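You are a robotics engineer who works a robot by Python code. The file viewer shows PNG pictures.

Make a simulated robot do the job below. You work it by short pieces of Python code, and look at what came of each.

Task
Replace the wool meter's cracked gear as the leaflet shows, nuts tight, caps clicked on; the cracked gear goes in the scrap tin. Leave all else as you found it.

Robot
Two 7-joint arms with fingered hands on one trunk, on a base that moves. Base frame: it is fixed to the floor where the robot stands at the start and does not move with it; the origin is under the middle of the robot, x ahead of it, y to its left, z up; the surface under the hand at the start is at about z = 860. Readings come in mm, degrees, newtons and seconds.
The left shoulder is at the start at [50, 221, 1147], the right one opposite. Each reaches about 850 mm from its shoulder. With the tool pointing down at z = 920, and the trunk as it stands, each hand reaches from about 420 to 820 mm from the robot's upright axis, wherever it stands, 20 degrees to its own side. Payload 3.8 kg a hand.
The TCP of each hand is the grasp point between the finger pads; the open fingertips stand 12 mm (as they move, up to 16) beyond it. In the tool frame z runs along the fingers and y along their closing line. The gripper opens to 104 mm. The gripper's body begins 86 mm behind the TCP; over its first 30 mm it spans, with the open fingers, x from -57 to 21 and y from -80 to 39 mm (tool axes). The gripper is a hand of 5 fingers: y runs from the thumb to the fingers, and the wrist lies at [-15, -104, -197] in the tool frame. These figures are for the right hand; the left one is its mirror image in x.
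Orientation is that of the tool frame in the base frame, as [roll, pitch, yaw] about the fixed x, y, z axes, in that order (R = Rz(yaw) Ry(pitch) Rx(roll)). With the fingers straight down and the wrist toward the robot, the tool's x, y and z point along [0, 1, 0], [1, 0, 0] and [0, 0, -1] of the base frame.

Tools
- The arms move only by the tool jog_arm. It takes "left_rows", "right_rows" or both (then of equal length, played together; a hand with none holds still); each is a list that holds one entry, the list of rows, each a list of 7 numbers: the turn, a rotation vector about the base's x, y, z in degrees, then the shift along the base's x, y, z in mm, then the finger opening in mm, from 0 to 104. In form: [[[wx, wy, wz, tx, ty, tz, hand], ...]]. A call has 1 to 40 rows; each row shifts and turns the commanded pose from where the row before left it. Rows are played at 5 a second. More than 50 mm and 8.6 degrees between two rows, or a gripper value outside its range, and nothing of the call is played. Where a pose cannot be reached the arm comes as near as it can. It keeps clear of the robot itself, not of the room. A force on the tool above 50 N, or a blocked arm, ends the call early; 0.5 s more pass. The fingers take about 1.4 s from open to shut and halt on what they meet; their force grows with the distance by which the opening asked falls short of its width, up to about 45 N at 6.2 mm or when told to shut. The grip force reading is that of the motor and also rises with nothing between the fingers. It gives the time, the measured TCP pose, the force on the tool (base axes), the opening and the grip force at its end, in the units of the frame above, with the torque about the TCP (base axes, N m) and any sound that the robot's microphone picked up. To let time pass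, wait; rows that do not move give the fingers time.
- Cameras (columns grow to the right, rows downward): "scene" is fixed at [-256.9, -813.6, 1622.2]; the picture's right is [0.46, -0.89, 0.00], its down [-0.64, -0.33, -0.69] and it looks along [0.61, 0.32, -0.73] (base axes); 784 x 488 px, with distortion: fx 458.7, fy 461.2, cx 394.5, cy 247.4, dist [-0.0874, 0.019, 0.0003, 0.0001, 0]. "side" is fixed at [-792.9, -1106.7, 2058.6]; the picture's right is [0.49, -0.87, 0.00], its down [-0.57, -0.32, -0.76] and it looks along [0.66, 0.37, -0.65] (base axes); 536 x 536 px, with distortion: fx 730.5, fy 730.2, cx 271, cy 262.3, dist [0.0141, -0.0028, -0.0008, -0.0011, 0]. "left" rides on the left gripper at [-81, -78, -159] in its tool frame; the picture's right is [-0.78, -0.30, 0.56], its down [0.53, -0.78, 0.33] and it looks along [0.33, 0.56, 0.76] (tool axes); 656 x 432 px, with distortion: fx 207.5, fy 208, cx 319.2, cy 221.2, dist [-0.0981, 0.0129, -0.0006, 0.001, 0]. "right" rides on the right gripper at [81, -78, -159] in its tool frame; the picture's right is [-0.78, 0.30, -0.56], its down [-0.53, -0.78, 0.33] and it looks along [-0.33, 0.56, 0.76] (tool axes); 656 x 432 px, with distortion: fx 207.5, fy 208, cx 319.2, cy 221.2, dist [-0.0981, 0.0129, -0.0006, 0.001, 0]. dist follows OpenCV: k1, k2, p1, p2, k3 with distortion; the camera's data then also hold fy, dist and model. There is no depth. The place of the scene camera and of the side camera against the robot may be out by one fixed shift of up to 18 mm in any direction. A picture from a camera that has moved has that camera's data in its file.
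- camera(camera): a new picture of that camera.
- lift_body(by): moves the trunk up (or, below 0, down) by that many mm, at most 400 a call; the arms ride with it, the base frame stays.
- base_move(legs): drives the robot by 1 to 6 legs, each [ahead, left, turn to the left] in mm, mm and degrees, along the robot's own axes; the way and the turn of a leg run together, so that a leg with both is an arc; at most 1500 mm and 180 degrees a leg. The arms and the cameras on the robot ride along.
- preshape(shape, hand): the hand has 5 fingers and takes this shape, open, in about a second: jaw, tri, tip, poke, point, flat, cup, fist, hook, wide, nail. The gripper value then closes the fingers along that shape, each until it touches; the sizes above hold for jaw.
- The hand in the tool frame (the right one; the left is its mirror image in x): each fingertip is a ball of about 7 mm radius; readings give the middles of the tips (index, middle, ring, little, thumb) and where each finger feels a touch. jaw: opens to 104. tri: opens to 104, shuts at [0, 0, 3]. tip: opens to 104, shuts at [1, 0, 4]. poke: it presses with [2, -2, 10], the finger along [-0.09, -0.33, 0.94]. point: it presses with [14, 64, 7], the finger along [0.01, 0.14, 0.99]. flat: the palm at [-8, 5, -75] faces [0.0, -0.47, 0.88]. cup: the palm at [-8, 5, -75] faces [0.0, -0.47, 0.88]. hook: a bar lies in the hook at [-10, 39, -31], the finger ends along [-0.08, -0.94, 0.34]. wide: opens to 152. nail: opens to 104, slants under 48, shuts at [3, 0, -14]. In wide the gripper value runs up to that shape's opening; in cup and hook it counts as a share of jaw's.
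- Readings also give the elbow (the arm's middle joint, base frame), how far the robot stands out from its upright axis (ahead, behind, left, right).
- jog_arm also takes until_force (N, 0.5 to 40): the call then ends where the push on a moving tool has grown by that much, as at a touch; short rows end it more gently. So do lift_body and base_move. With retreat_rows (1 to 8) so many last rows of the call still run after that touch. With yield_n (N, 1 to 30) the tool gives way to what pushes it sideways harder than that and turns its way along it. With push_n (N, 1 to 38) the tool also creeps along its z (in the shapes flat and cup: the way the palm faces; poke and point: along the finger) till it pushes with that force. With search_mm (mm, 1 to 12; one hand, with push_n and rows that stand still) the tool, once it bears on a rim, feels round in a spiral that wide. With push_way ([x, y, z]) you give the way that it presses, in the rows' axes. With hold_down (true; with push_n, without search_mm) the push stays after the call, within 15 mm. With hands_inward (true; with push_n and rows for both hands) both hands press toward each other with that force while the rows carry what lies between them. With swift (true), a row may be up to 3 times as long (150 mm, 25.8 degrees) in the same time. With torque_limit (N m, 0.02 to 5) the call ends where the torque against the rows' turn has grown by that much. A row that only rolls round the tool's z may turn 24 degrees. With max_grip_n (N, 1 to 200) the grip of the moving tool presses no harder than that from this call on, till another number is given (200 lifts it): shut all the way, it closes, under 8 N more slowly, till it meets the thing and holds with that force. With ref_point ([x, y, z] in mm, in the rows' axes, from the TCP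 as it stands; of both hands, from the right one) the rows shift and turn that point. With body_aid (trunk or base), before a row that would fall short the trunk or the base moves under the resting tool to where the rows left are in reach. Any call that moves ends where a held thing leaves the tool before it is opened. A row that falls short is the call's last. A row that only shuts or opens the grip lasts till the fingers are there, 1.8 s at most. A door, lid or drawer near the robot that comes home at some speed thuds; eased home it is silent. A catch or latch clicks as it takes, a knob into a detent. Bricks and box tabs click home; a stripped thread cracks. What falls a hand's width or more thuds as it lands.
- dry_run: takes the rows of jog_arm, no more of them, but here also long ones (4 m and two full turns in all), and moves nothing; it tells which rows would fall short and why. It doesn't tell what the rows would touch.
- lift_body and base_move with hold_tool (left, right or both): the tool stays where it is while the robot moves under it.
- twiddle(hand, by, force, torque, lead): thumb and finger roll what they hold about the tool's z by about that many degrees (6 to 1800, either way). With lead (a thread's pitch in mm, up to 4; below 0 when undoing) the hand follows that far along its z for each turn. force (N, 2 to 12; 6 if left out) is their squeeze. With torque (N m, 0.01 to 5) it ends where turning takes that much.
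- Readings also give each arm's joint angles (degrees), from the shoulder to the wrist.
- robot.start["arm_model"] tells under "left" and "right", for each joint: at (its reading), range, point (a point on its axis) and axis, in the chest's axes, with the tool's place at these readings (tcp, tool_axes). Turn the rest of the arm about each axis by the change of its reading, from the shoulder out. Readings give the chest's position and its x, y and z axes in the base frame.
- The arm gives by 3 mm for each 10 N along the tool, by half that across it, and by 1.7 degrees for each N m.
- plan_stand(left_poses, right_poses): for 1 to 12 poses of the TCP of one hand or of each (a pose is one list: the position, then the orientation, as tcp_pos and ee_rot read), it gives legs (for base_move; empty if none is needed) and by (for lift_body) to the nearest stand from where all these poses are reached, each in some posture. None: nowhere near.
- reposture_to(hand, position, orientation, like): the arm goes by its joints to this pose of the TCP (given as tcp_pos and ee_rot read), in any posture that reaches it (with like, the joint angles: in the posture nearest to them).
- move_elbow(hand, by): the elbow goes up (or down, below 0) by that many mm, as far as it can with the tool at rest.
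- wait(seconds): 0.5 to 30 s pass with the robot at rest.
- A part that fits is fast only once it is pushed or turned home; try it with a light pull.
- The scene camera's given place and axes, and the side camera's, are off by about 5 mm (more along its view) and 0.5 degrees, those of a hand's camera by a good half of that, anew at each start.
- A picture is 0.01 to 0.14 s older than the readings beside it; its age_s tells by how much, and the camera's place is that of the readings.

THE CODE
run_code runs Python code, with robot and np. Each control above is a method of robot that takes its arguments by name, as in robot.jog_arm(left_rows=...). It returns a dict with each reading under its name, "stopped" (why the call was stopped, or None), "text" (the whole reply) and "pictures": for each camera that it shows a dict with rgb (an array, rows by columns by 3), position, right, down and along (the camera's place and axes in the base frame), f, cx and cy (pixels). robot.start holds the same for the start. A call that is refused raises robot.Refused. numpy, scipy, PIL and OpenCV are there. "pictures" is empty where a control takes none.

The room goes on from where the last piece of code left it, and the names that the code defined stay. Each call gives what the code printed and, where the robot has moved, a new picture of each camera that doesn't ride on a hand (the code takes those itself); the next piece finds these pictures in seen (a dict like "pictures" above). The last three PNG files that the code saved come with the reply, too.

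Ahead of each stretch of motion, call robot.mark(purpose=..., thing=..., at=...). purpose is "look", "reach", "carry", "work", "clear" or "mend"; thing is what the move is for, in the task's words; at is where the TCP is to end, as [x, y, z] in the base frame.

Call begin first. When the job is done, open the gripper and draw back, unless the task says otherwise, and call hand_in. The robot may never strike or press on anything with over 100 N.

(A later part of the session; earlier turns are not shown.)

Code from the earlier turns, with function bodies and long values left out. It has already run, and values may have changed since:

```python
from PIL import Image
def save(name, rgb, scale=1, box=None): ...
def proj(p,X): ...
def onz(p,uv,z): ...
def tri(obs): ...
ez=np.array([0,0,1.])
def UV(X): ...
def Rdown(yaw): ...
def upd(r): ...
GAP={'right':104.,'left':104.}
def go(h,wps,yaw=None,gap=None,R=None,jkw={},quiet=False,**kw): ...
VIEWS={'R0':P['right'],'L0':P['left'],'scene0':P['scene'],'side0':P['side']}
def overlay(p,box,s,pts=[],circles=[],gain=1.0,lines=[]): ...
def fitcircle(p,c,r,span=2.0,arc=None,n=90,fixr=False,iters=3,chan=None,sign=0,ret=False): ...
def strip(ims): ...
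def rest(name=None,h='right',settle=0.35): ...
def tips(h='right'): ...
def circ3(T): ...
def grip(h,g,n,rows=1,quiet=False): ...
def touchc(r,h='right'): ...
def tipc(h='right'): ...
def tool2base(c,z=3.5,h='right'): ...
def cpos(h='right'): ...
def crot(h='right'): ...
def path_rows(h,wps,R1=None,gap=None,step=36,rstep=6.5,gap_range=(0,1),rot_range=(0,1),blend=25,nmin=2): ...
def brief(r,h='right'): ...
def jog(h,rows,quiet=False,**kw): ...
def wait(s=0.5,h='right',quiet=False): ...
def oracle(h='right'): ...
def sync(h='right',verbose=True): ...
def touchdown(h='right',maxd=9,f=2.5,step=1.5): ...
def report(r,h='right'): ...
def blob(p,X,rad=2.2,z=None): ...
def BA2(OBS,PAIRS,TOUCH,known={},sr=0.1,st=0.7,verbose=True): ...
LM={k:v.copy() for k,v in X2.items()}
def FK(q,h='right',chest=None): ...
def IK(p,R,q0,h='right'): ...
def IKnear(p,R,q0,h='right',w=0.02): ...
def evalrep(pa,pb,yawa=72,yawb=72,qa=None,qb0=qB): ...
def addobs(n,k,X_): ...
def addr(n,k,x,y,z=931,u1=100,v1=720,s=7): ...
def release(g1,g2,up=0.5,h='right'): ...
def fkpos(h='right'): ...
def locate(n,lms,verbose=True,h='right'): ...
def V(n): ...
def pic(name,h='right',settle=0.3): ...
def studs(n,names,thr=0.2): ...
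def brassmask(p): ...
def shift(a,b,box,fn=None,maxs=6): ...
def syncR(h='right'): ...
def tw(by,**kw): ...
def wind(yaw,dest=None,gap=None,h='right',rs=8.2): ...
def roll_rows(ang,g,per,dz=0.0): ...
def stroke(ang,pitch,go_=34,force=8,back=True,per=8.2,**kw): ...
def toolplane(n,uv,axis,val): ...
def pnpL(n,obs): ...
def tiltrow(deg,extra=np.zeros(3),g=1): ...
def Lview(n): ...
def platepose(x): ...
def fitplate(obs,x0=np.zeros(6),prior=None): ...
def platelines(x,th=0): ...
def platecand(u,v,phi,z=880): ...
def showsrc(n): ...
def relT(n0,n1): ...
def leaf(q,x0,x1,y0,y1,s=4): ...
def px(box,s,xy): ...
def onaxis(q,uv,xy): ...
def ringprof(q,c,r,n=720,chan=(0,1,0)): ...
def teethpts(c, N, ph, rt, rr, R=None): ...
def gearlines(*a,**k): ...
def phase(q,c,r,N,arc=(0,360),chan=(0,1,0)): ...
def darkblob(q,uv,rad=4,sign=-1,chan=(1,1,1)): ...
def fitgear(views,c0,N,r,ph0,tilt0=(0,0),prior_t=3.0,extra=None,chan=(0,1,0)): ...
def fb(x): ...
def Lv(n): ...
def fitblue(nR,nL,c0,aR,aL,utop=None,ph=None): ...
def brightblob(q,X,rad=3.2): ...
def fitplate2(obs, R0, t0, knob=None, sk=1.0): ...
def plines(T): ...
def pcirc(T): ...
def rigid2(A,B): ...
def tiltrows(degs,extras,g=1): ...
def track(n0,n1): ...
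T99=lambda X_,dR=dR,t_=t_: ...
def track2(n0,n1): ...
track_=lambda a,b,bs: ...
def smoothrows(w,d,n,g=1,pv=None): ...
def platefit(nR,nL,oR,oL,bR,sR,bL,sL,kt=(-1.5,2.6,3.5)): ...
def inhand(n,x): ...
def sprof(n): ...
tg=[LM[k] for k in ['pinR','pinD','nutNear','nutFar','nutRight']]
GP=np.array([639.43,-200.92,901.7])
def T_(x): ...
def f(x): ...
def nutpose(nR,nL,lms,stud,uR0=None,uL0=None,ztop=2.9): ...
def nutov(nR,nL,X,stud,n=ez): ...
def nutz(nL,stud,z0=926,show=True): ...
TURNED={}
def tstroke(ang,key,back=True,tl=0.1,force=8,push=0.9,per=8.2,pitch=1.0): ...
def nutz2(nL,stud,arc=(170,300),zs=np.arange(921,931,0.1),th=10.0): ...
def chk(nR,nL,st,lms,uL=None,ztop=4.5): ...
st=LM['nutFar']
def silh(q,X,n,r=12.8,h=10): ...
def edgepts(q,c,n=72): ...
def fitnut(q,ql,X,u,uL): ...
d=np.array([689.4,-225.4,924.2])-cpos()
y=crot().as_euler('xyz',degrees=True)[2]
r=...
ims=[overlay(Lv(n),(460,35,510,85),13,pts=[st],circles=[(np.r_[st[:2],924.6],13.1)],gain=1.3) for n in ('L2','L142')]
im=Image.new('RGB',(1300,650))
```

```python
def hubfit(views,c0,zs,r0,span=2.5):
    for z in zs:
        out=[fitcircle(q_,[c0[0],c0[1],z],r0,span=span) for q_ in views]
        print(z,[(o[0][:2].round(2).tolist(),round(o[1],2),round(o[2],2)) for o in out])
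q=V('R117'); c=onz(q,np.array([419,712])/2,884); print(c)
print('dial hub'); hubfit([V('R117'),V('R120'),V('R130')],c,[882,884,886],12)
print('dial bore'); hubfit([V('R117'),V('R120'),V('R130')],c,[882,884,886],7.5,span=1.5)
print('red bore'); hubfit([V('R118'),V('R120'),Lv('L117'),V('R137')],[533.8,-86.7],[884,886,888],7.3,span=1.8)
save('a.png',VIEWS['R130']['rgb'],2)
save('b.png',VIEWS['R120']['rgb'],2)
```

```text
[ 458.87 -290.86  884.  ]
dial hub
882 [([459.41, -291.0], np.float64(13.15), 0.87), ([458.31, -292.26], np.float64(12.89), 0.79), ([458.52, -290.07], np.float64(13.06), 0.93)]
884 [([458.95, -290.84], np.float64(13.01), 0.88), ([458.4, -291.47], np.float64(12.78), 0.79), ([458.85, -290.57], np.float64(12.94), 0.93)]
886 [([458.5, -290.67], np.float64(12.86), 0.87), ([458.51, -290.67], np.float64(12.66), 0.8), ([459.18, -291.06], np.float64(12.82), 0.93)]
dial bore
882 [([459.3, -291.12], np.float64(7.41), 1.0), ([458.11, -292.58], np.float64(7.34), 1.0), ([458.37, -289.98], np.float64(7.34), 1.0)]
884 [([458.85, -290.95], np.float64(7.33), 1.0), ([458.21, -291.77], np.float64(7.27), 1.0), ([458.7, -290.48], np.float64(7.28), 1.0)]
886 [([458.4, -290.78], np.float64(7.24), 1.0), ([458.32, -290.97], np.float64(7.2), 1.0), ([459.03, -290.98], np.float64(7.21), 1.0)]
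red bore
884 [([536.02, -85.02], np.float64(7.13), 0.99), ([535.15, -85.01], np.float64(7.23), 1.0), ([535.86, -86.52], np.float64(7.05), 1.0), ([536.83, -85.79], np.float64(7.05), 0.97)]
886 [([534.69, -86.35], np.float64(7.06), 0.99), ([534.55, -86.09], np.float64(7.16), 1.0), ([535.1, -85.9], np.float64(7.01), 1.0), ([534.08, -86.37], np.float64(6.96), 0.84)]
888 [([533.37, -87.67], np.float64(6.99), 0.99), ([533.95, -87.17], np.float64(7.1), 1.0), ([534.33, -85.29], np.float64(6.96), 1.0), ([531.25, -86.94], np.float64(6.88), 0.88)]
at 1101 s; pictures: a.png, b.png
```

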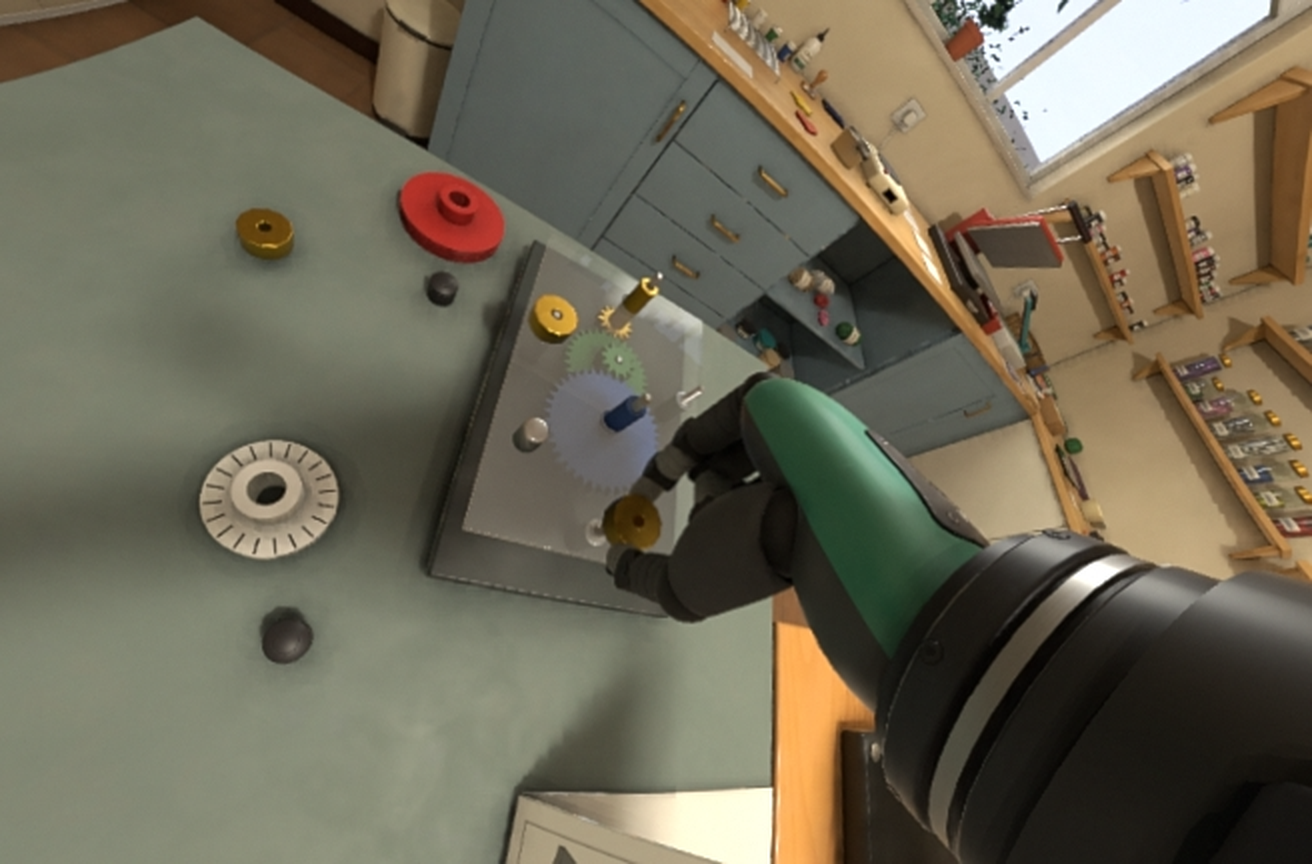

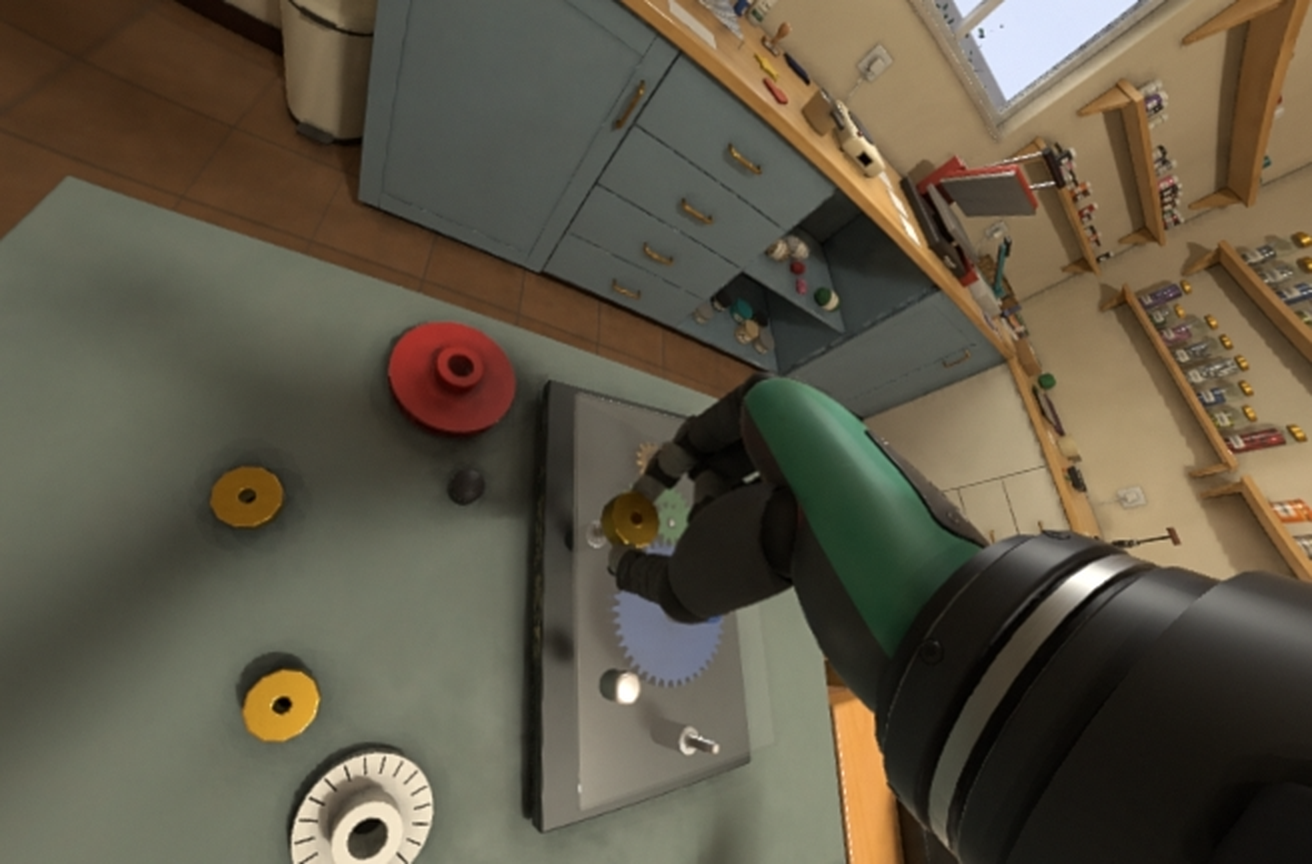

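```python
DL=np.array([458.6,-290.9,885.3]); RW=np.array([534.7,-86.1,885.5]); WOFF=np.array([0,1.2,0])
robot.mark(purpose='clear',thing='nut',at=[689.5,-225.0,970.0])
r=jog('right',[[0,0,0,0,0,0,40]],quiet=True)
tg_=DL-Rdown(125).apply(WOFF)+[0.3,0.3,0]; tg_[2]=882.8
robot.mark(purpose='reach',thing='dial',at=[float(v) for v in tg_])
p=cpos()
r=go('right',[[p[0],p[1],980],[540,-268,975],[tg_[0],tg_[1],925]],yaw=125,gap=60,rot_range=(0.12,0.9),gap_range=(0.2,1),blend=[22,50],step=36)
r=upd(robot.preshape(shape='tri',hand='right')); GAP['right']=104
pic('R143'); pic('L143','left',0)
q=V('R143'); print(fitcircle(q,DL,7.25,span=2))
overlay(q,(180,130,400,340),5,circles=[(DL,7.25),(DL,12.9)]).save('a.png')
save('b.png',VIEWS['L143']['rgb'],5,(410,0,656,200))
```

```text
t 1106.7 stop: None | pos [458.7, -291.0, 924.7] cmd [457.9, -291.3, 925.0] rot [180.0, -0.1, 124.6] F [-0.4, 0.3, 0.5] T [-0.03, -0.01, -0.01] gap 58.5 gf 0.1
    tips [[-0.5, 36.8, 3.9], [-9.6, -3.8, -47.3], [0.0, -38.0, 3.1]] {}
(array([ 459.01, -290.82,  885.3 ]), np.float64(7.098079460002041), 1.0)
at 1108 s; pictures: scene, side, a.png, b.png
```

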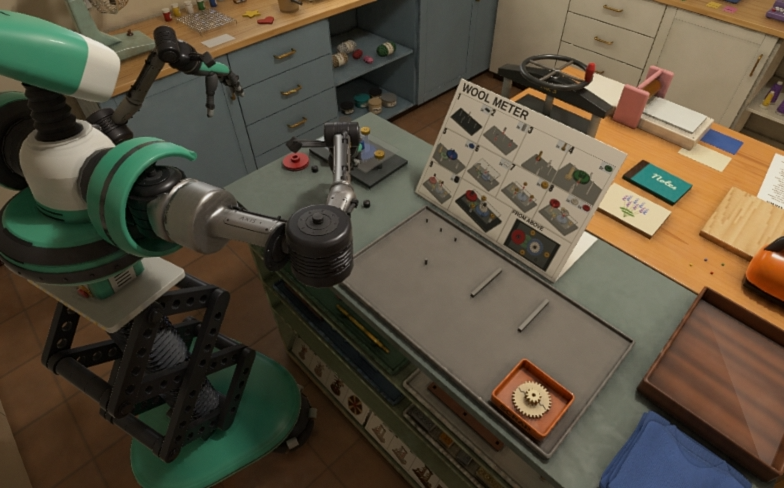

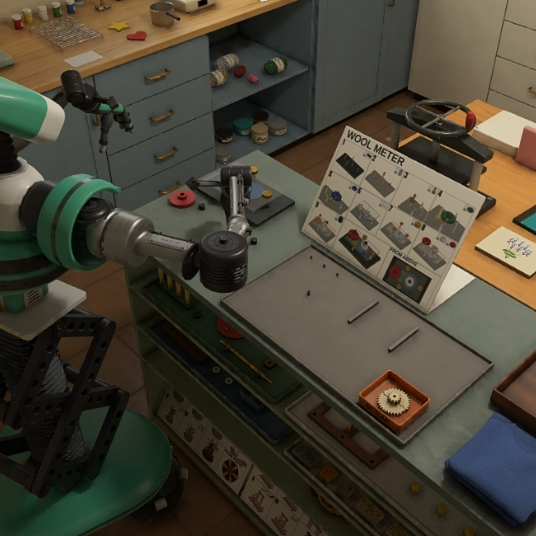

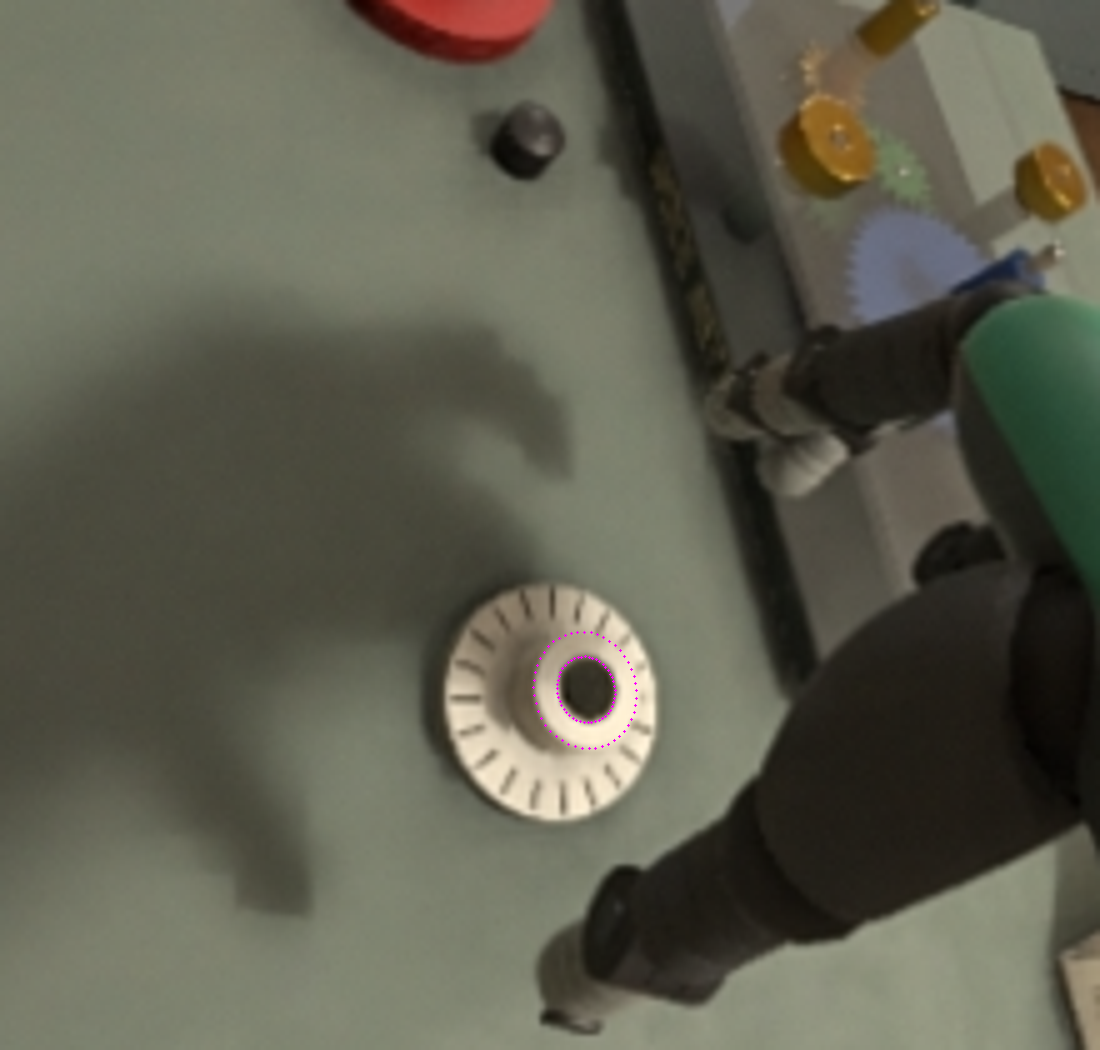

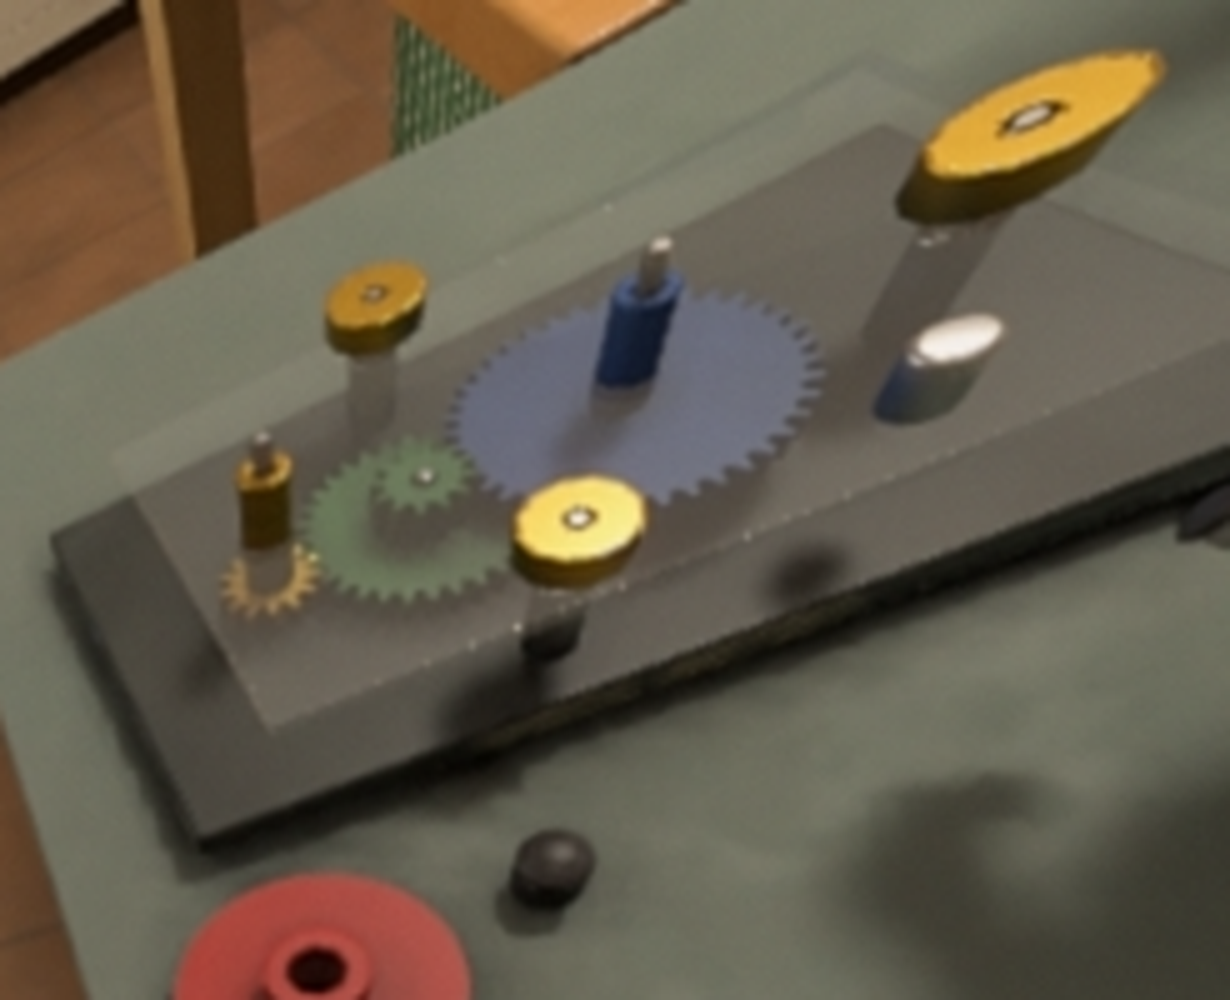

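```python
r=go('right',[tg_+[-0.2,0,0]],gap=38,gap_range=(0,0.6),step=11)
r=grip('right',0,14)
pic('R144')
q=V('R144'); print(fitcircle(q,DL,7.25,span=2))
tc=r['right_touch']; assert tc[0] and tc[4] and r['right_finger_gap']>15
T_d=LM['pinD']-Rdown(125).apply(WOFF); T_d[2]=958.5
robot.mark(purpose='carry',thing='dial',at=[float(T_d[0]),float(T_d[1]),931.0])
p=cpos()
r=go('right',[[p[0],p[1],972],[T_d[0],T_d[1],978],[T_d[0],T_d[1],969]],blend=[45,7],step=30)
pic('R145'); pic('L145','left',0)
overlay(V('R145'),(190,150,400,340),5,pts=tg+[GP]).save('a.png')
overlay(Lv('L145'),(490,0,620,110),9,pts=tg+[GP]).save('b.png')
```

```text
t 1109.3 stop: None | pos [457.5, -291.5, 883.0] cmd [457.7, -291.3, 882.8] rot [180.0, -0.1, 124.6] F [0.3, -0.4, -0.5] T [-0.01, -0.01, 0.0] gap 39.7 gf 0.1
    tips [[7.8, 25.8, 3.7], [-9.1, 25.7, 4.1], [1.1, -27.2, 2.8]] {}
t 1110.6 stop: None | pos [457.5, -291.5, 883.2] cmd [457.7, -291.3, 882.8] rot [180.0, -0.1, 124.6] F [0.1, 0.4, 0.0] T [0.03, -0.01, -0.01] gap 20.7 gf 8.2
    tips [[8.9, 17.3, 4.0], [-8.7, 15.7, 3.0], [0.3, -18.6, 2.6]] {'right_mean force': [-0.04, 0.19, 0.31], 'right_touch': [[4.9, 12.1, 4.2], [-5.5, 11.5, 2.6], None, None, [0.4, -11.6, 3.2]]}
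(array([ 458.16, -290.37,  885.3 ]), np.float64(7.243782920146591), 0.8444444444444444)
t 1113.6 stop: None | pos [623.5, -253.1, 969.2] cmd [624.3, -252.0, 969.0] rot [180.0, -0.1, 124.6] F [-0.3, 0.1, 0.0] T [0.01, -0.03, 0.01] gap 18.7 gf 13.9
    tips [[9.2, 16.1, 3.9], [-8.7, 14.1, 2.8], [0.0, -15.3, 2.5]] {'right_touch': [[6.3, 12.7, 4.0], [-5.1, 12.5, 3.8], None, None, [-0.1, -11.2, 3.0]]}
at 1114 s; pictures: scene, side, a.png, b.png
```

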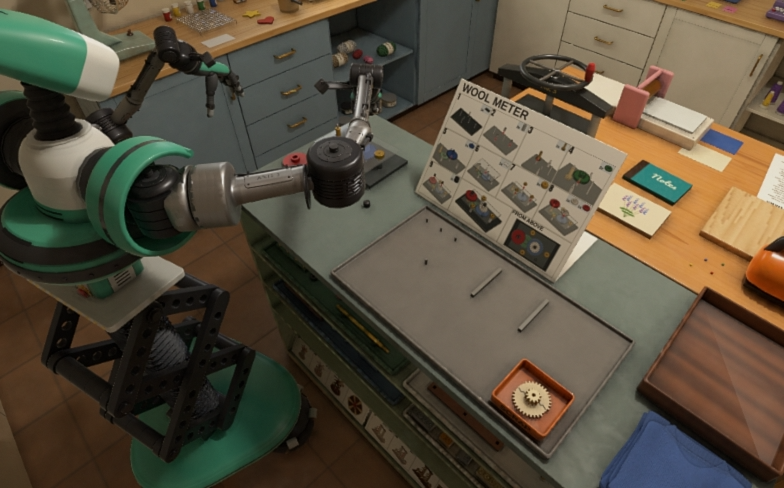

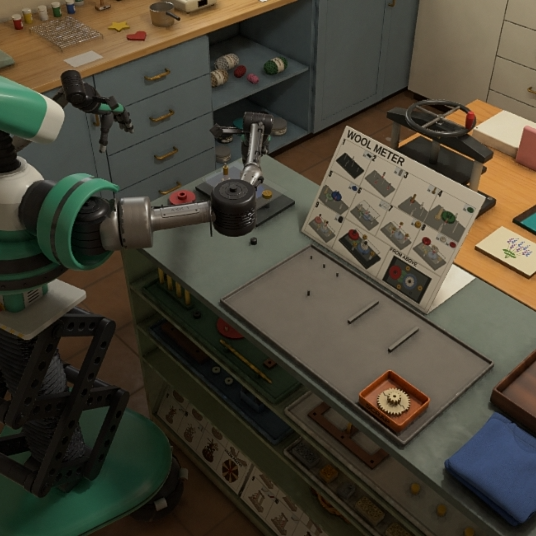

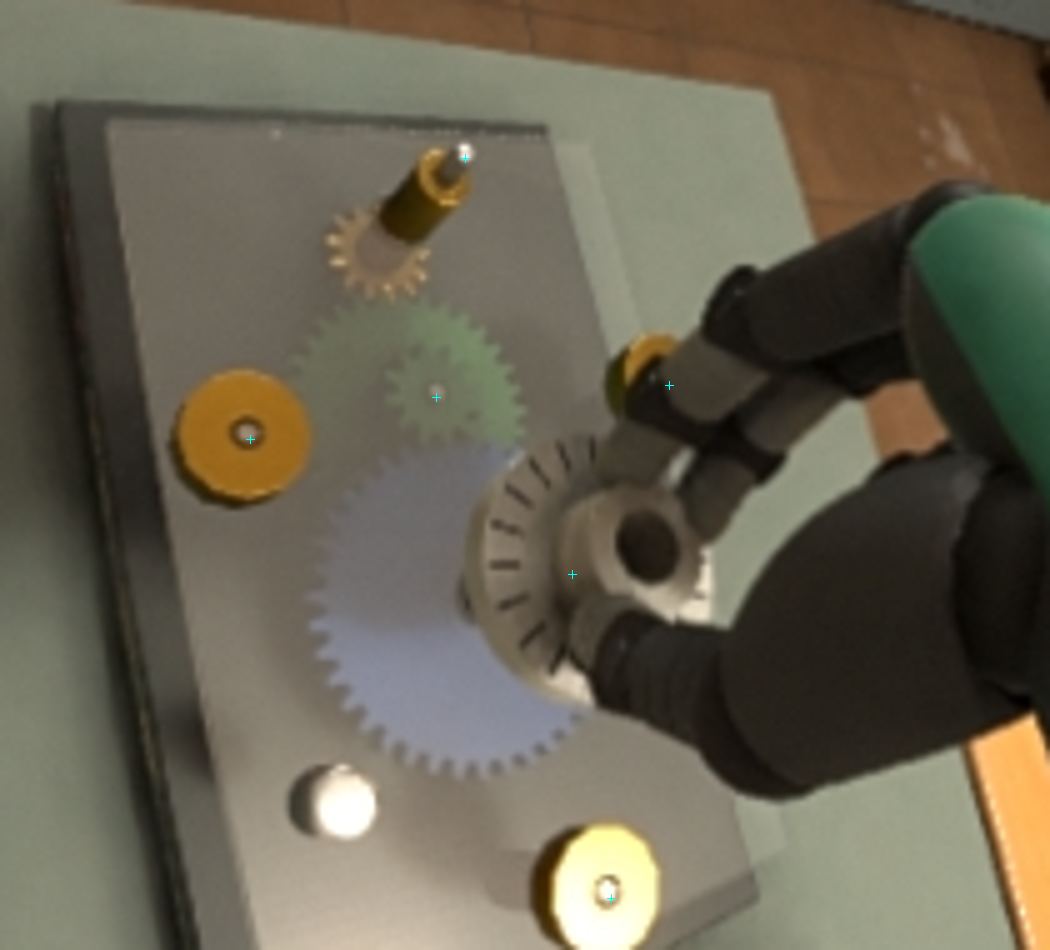

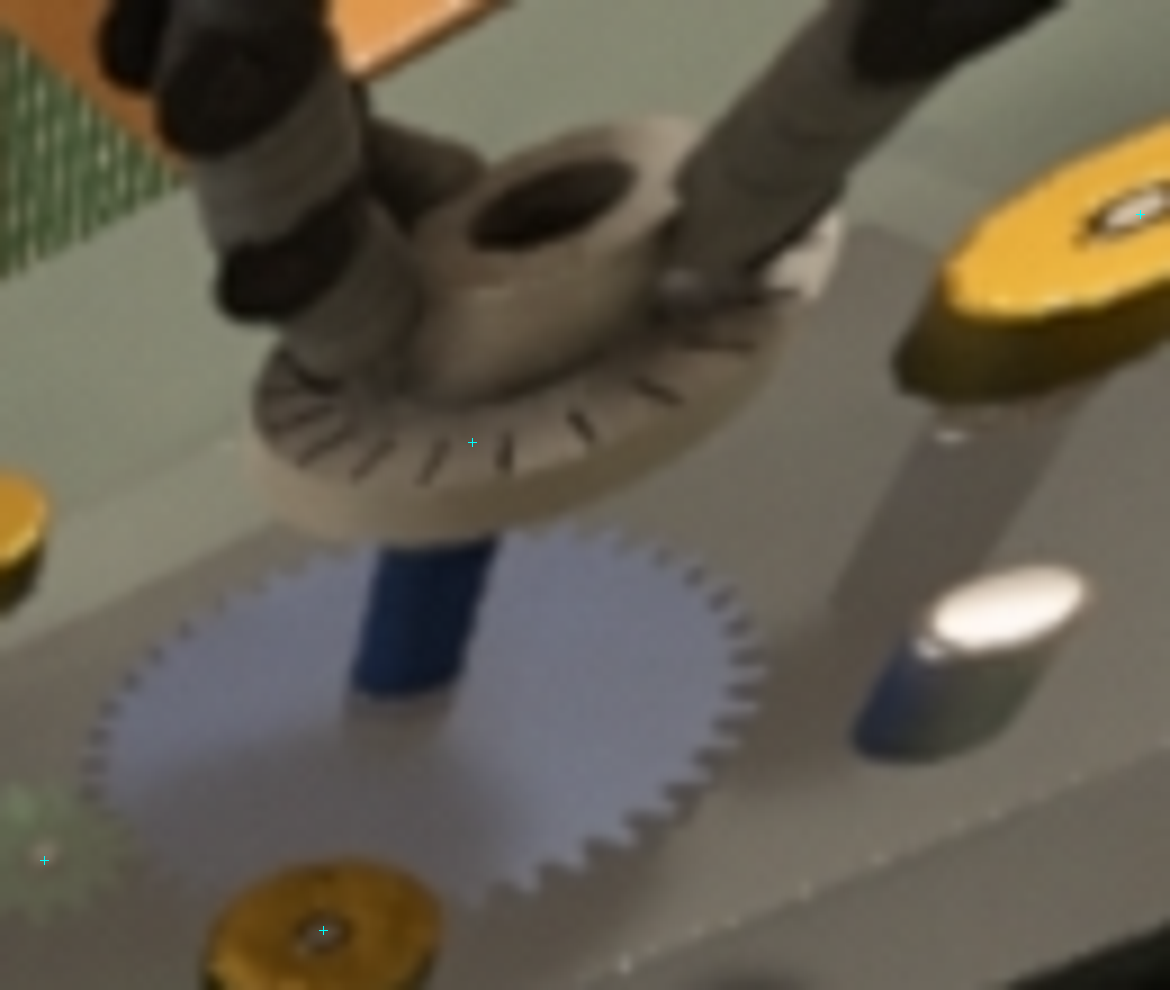

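```python
b=(190,150)
obs=[(LM['pinR'],px(b,5,(464,153))),(GP,px(b,5,(436,392))),(LM['nutNear'],px(b,5,(247,433))),(LM['nutRight'],px(b,5,(608,890)))]
t=locate('R145',obs); q=V('R145'); ql=Lv('L145')
def circ3(views,X0,r,span=1.5,arcs=None,verbose=True):
    X=np.array(X0,float)
    for it in range(2):
        cs=[fitcircle(q_,X,r,span=span,arc=None if arcs is None else arcs[i]) for i,q_ in enumerate(views)]
        X,res=tri([(q_,proj(q_,c[0])[0]) for q_,c in zip(views,cs)])
    if verbose: print(X.round(2),res,[(round(c[1],2),round(c[2],2)) for c in cs])
    return X
X0,_=tri([(q,px(b,5,(647,547))),(ql,px((490,0),9,(551,204)))]); print(X0)
Xb=circ3([q,ql],X0,7.2); print('off',(Xb-LM['pinD'])[:2].round(2),'tool',crot().inv().apply(Xb-t).round(2))
Xs=circ3([V('R138'),Lv('L143'),V('R130')],[*LM['pinD'][:2],932.5],6.6,span=1.2)
ims=[overlay(q,(275,220,345,300),10,circles=[(Xb,7.2),(Xb,12.9),(Xb-ez*16,26.3),(Xb-ez*24.5,26.3)],gain=1.2),
     overlay(ql,(512,0,592,80),10,circles=[(Xb,7.2),(Xb,12.9),(Xb-ez*16,26.3),(Xb-ez*24.5,26.3)],gain=1.2)]
im=Image.new('RGB',(1500,800)); im.paste(ims[0],(0,0)); im.paste(ims[1],(700,0)); im.save('a.png')
ims=[]
for q_ in (V('R138'),Lv('L143'),V('R130')):
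    c=proj(q_,Xs)[0].astype(int); ims.append(overlay(q_,(c[0]-18,c[1]-18,c[0]+18,c[1]+18),13,circles=[(Xs,6.6)],pts=[Xs,LM['pinD']],gain=1.3))
im=Image.new('RGB',(468*3,468))
for i,m in enumerate(ims): im.paste(m,(468*i,0))
im.save('b.png')
```

```text
R145 true tcp [ 623.95 -253.33  969.11] cmd [ 624.34 -251.98  969.  ] err [-0.39 -1.36  0.11] res [[-0.1, 0.1], [-0.2, -0.1], [0.3, -0.0], [0.0, 0.2]]
[ 625.1  -252.42  972.21]
[ 625.33 -252.46  971.97] [[0.3, -0.2], [0.2, 0.2]] [(np.float64(7.12), 1.0), (np.float64(7.1), 0.86)]
off [ 0.01 -1.17] tool [-0.08  1.63 -2.86]
[ 625.99 -251.04  931.9 ] [[0.1, -0.2], [0.3, 0.1], [0.2, -0.0]] [(np.float64(6.87), 0.68), (np.float64(7.15), 0.54), (np.float64(6.89), 0.74)]
at 1114 s; pictures: a.png, b.png
```

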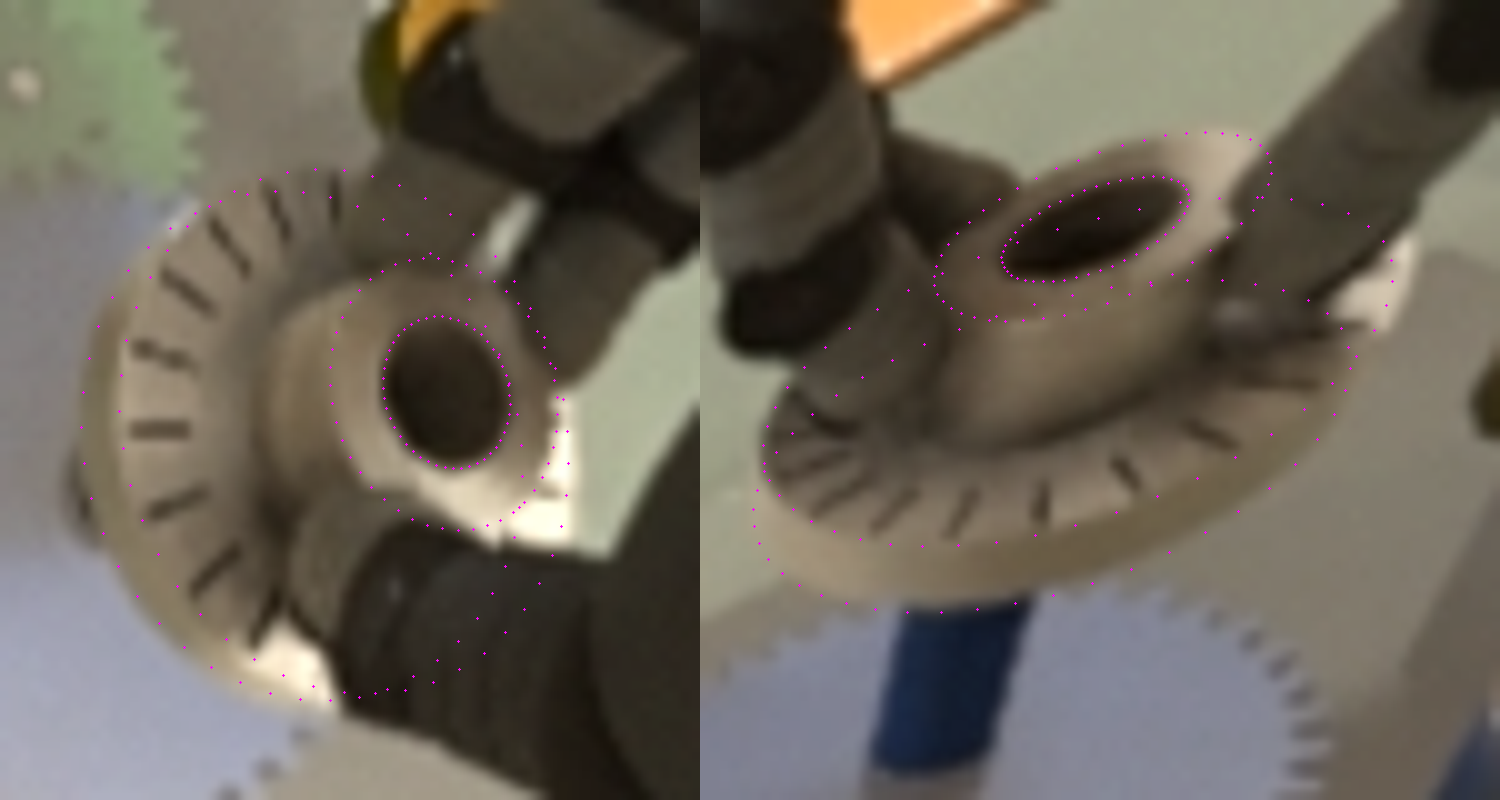

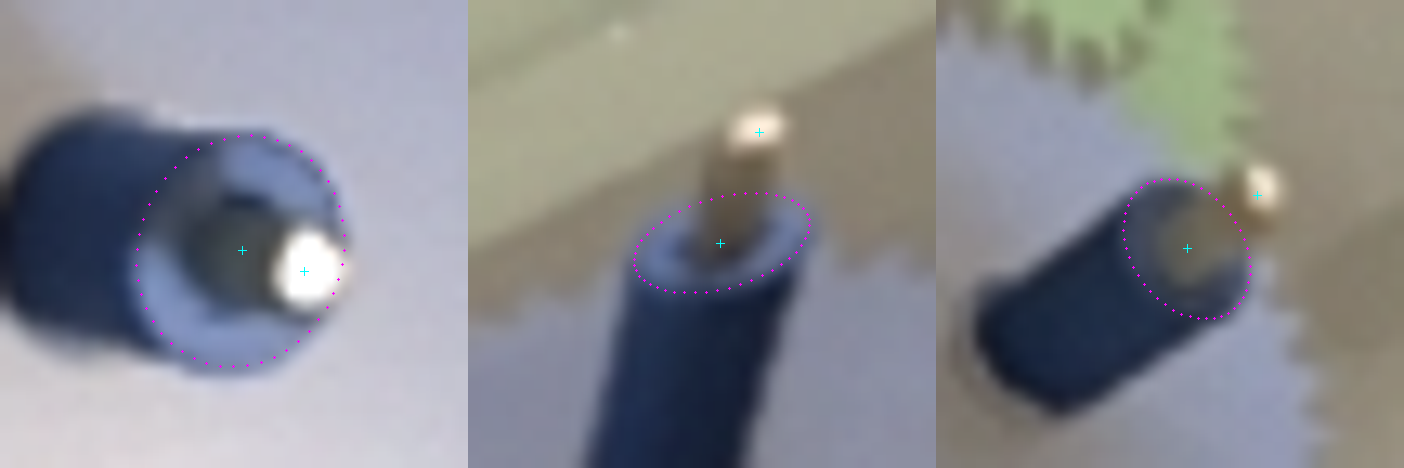

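```python
r=go('right',[cpos()+[0.6,1.4,-13.5]],step=7)
pic('R146'); pic('L146','left',0)
def wheelchk(nR,nL,lms,Xs,zt=2.86,rb=7.15,toff=(0,1.6)):
    q=V(nR); obs=[(X_,darkblob(q,proj(q,X_)[0],2.0,1)) for X_ in lms]
    t=locate(nR,obs); q=V(nR); ql=Lv(nL)
    X0=t+crot().apply([toff[0],toff[1],-zt]); Xb=circ3([q,ql],X0,rb)
    print('off sleeve',(Xb-Xs)[:2].round(2),'tool',crot().inv().apply(Xb-t).round(2))
    ims=[]
    for q_ in (q,ql):
        c=proj(q_,Xb)[0]; x0=int(c[0]-40); y0=int(max(c[1]-30,0))
        ims.append(overlay(q_,(x0,y0,x0+75,y0+80),9,circles=[(Xb,rb)],pts=[Xs],gain=1.3))
    im=Image.new('RGB',(1350,720)); im.paste(ims[0],(0,0)); im.paste(ims[1],(675,0)); im.save('a.png')
    return Xb
Xb=wheelchk('R146','L146',(LM['pinR'],GP,LM['nutNear'],LM['nutRight']),Xs)
```

```text
t 1114.5 stop: None | pos [626.5, -250.7, 956.7] cmd [624.9, -250.6, 955.5] rot [180.0, -0.1, 124.6] F [-0.3, 0.0, -0.1] T [0.0, 0.0, 0.02] gap 18.7 gf 14.1
    tips [[9.2, 16.1, 3.9], [-8.7, 14.1, 2.8], [0.0, -15.3, 2.5]] {'right_touch': [[5.8, 13.1, 4.1], [-5.2, 11.9, 4.0], None, None, [-0.3, -10.7, 2.8]]}
R146 true tcp [ 625.23 -250.67  955.54] cmd [ 624.94 -250.58  955.5 ] err [ 0.29 -0.1   0.04] res [[-0.7, -1.5], [-0.1, 0.4], [0.4, -0.1], [0.0, 0.3]]
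[ 626.   -249.72  959.19] [[0.2, -0.2], [0.2, 0.1]] [(np.float64(7.07), 1.0), (np.float64(7.11), 0.88)]
off sleeve [0.01 1.31] tool [ 0.34  1.18 -3.65]
at 1115 s; pictures: scene, side, a.png
```

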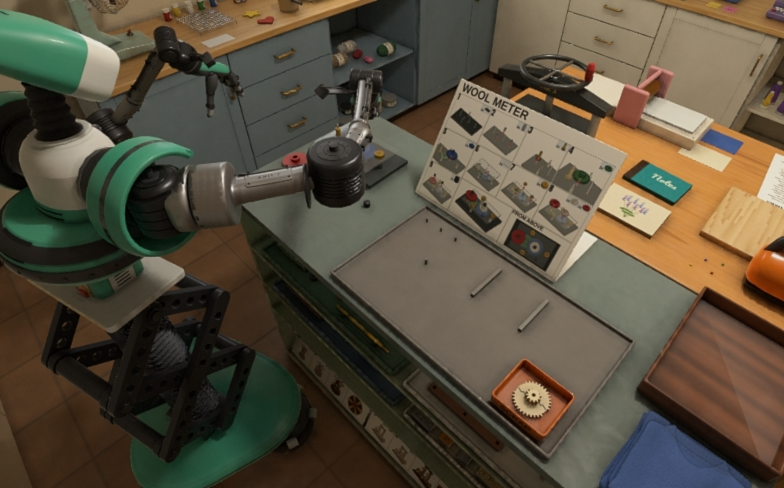

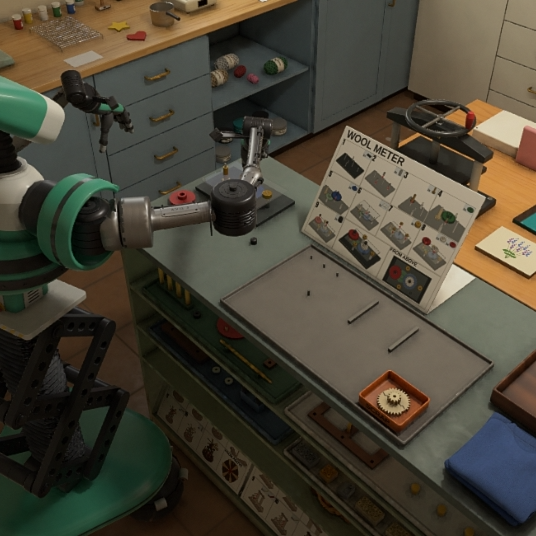

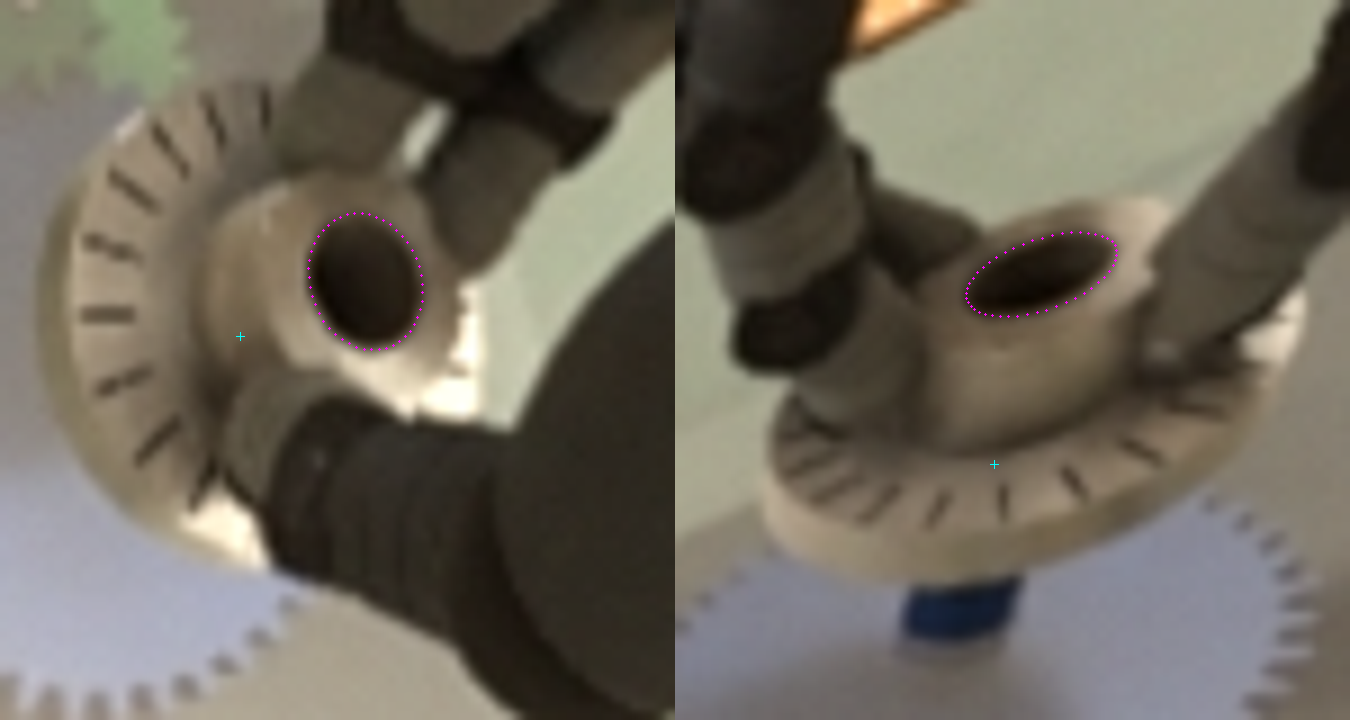

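```python
rows=[[0,0,0,-0.3,-1.0,-0.3,0]]+[[0,0,0,0,0,-1.2,0]]*4+[[0,0,0,0,0,-3,0]]*6+[[0,0,0,0,0,-1.5,0]]*4
r=jog('right',rows,until_force=3.5)
sync()
pic('R147'); pic('L147','left',0)
Xb=wheelchk('R147','L147',(GP,LM['nutNear'],LM['nutRight']),Xs)
```

```text
t 1118.5 stop: stopped in row 15 (right hand): the force on the tool changed by as much as was asked; the commanded pose now lies on the row's line, as far along as the tool got | pos [626.4, -251.5, 930.0] cmd [624.6, -251.6, 926.4] rot [179.9, -0.1, 124.6] F [0.0, -0.1, 0.7] T [0.02, -0.02, -0.02] gap 18.6 gf 13.7
    tips [[9.2, 16.1, 3.9], [-8.7, 14.1, 2.8], [0.7, -17.1, 3.1]] {'right_touch': [[5.6, 11.4, 4.1], [-5.2, 11.1, 4.8], None, None, [0.7, -11.8, 1.9]], 'stopped in row 15 (right hand)': "the force on the tool changed by as much as was asked; the commanded pose now lies on the row's line, as far along as the tool got"}
sync [ 0.43 -0.28  2.33] -> [ 625.08 -251.85  928.73]
R147 true tcp [ 625.52 -251.18  929.32] cmd [ 625.08 -251.85  928.73] err [0.45 0.68 0.59] res [[-0.4, -0.0], [0.2, -0.1], [0.0, 0.3]]
[ 625.65 -250.23  933.16] [[0.2, -0.2], [0.1, 0.1]] [(np.float64(7.18), 0.89), (np.float64(7.15), 0.76)]
off sleeve [-0.34  0.81] tool [ 0.71  0.65 -3.84]
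at 1118 s; pictures: scene, side, a.png
```

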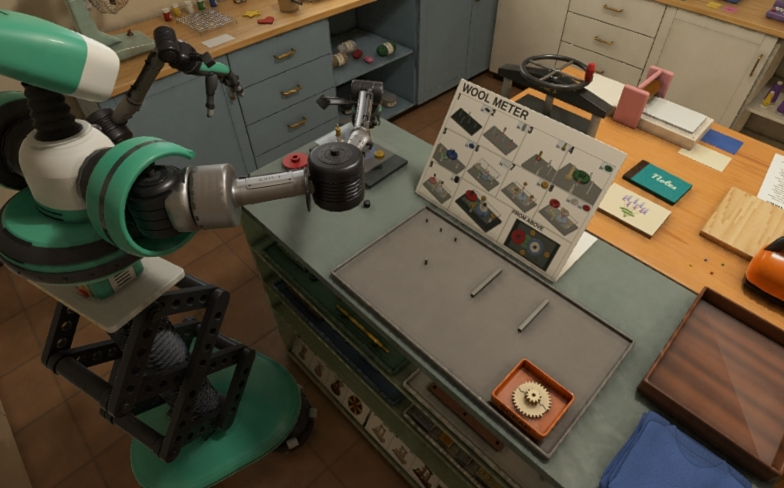

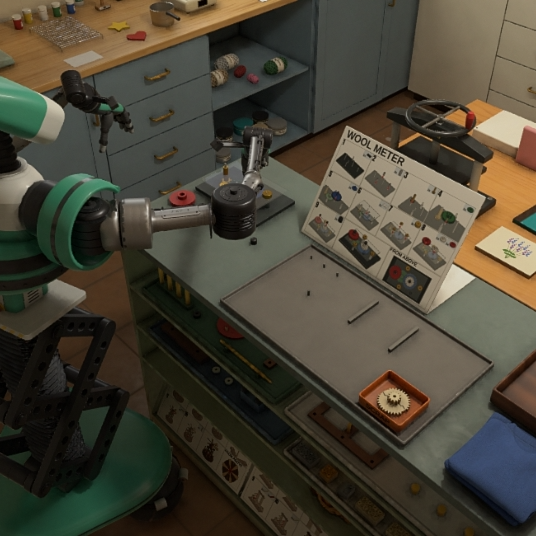

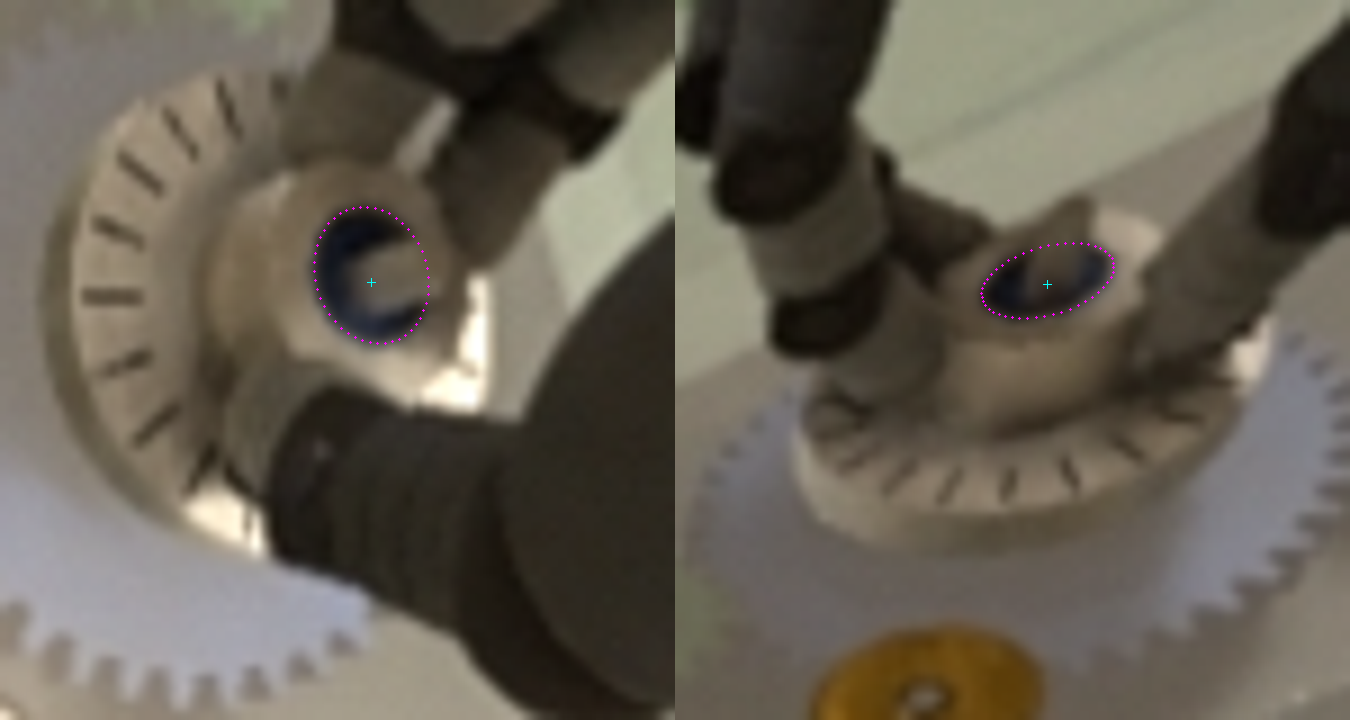

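```python
robot.mark(purpose='clear',thing='dial',at=[625.0,-252.0,970.0])
r=release(30,40,up=1.0)
tg_=RW-Rdown(125).apply([0,1.2,0])+[0.3,0.5,0]; tg_[2]=884.6
robot.mark(purpose='reach',thing='red wheel',at=[float(v) for v in tg_])
p=cpos()
rows=path_rows('right',[[p[0],p[1],975],[tg_[0],tg_[1],950],tg_+[0,0,14]],None,38,blend=[22,35],step=32)
d=robot.dry_run(right_rows=[rows]); print(d['text'][:120])
r=jog('right',rows)
pic('R148'); pic('L148','left',0)
q=V('R148'); ql=Lv('L148')
Xr=circ3([q,ql],RW,7.1)
overlay(q,(220,160,400,340),5,circles=[(Xr,7.1)],pts=tg).save('a.png')
save('b.png',VIEWS['L148']['rgb'],5,(410,0,656,240))
```

```text
every row is in reach
right fingertips at the last pose, as now bent (base frame): [[551.0, -63.0, 895.0], [561.0, -78.0
t 1123.5 stop: None | pos [534.2, -86.0, 896.7] cmd [534.0, -86.3, 898.6] rot [180.0, -0.1, 124.6] F [-0.3, 0.1, -0.2] T [0.0, 0.02, 0.0] gap 38.9 gf 0.0
    tips [[8.1, 26.4, 4.3], [-9.0, 25.6, 2.8], [-0.5, -26.3, 3.3]] {}
[532.32 -84.85 889.3 ] [[0.1, 0.1], [-0.0, 0.1]] [(np.float64(7.0), 0.99), (np.float64(6.93), 0.98)]
at 1124 s; pictures: scene, side, a.png, b.png
```

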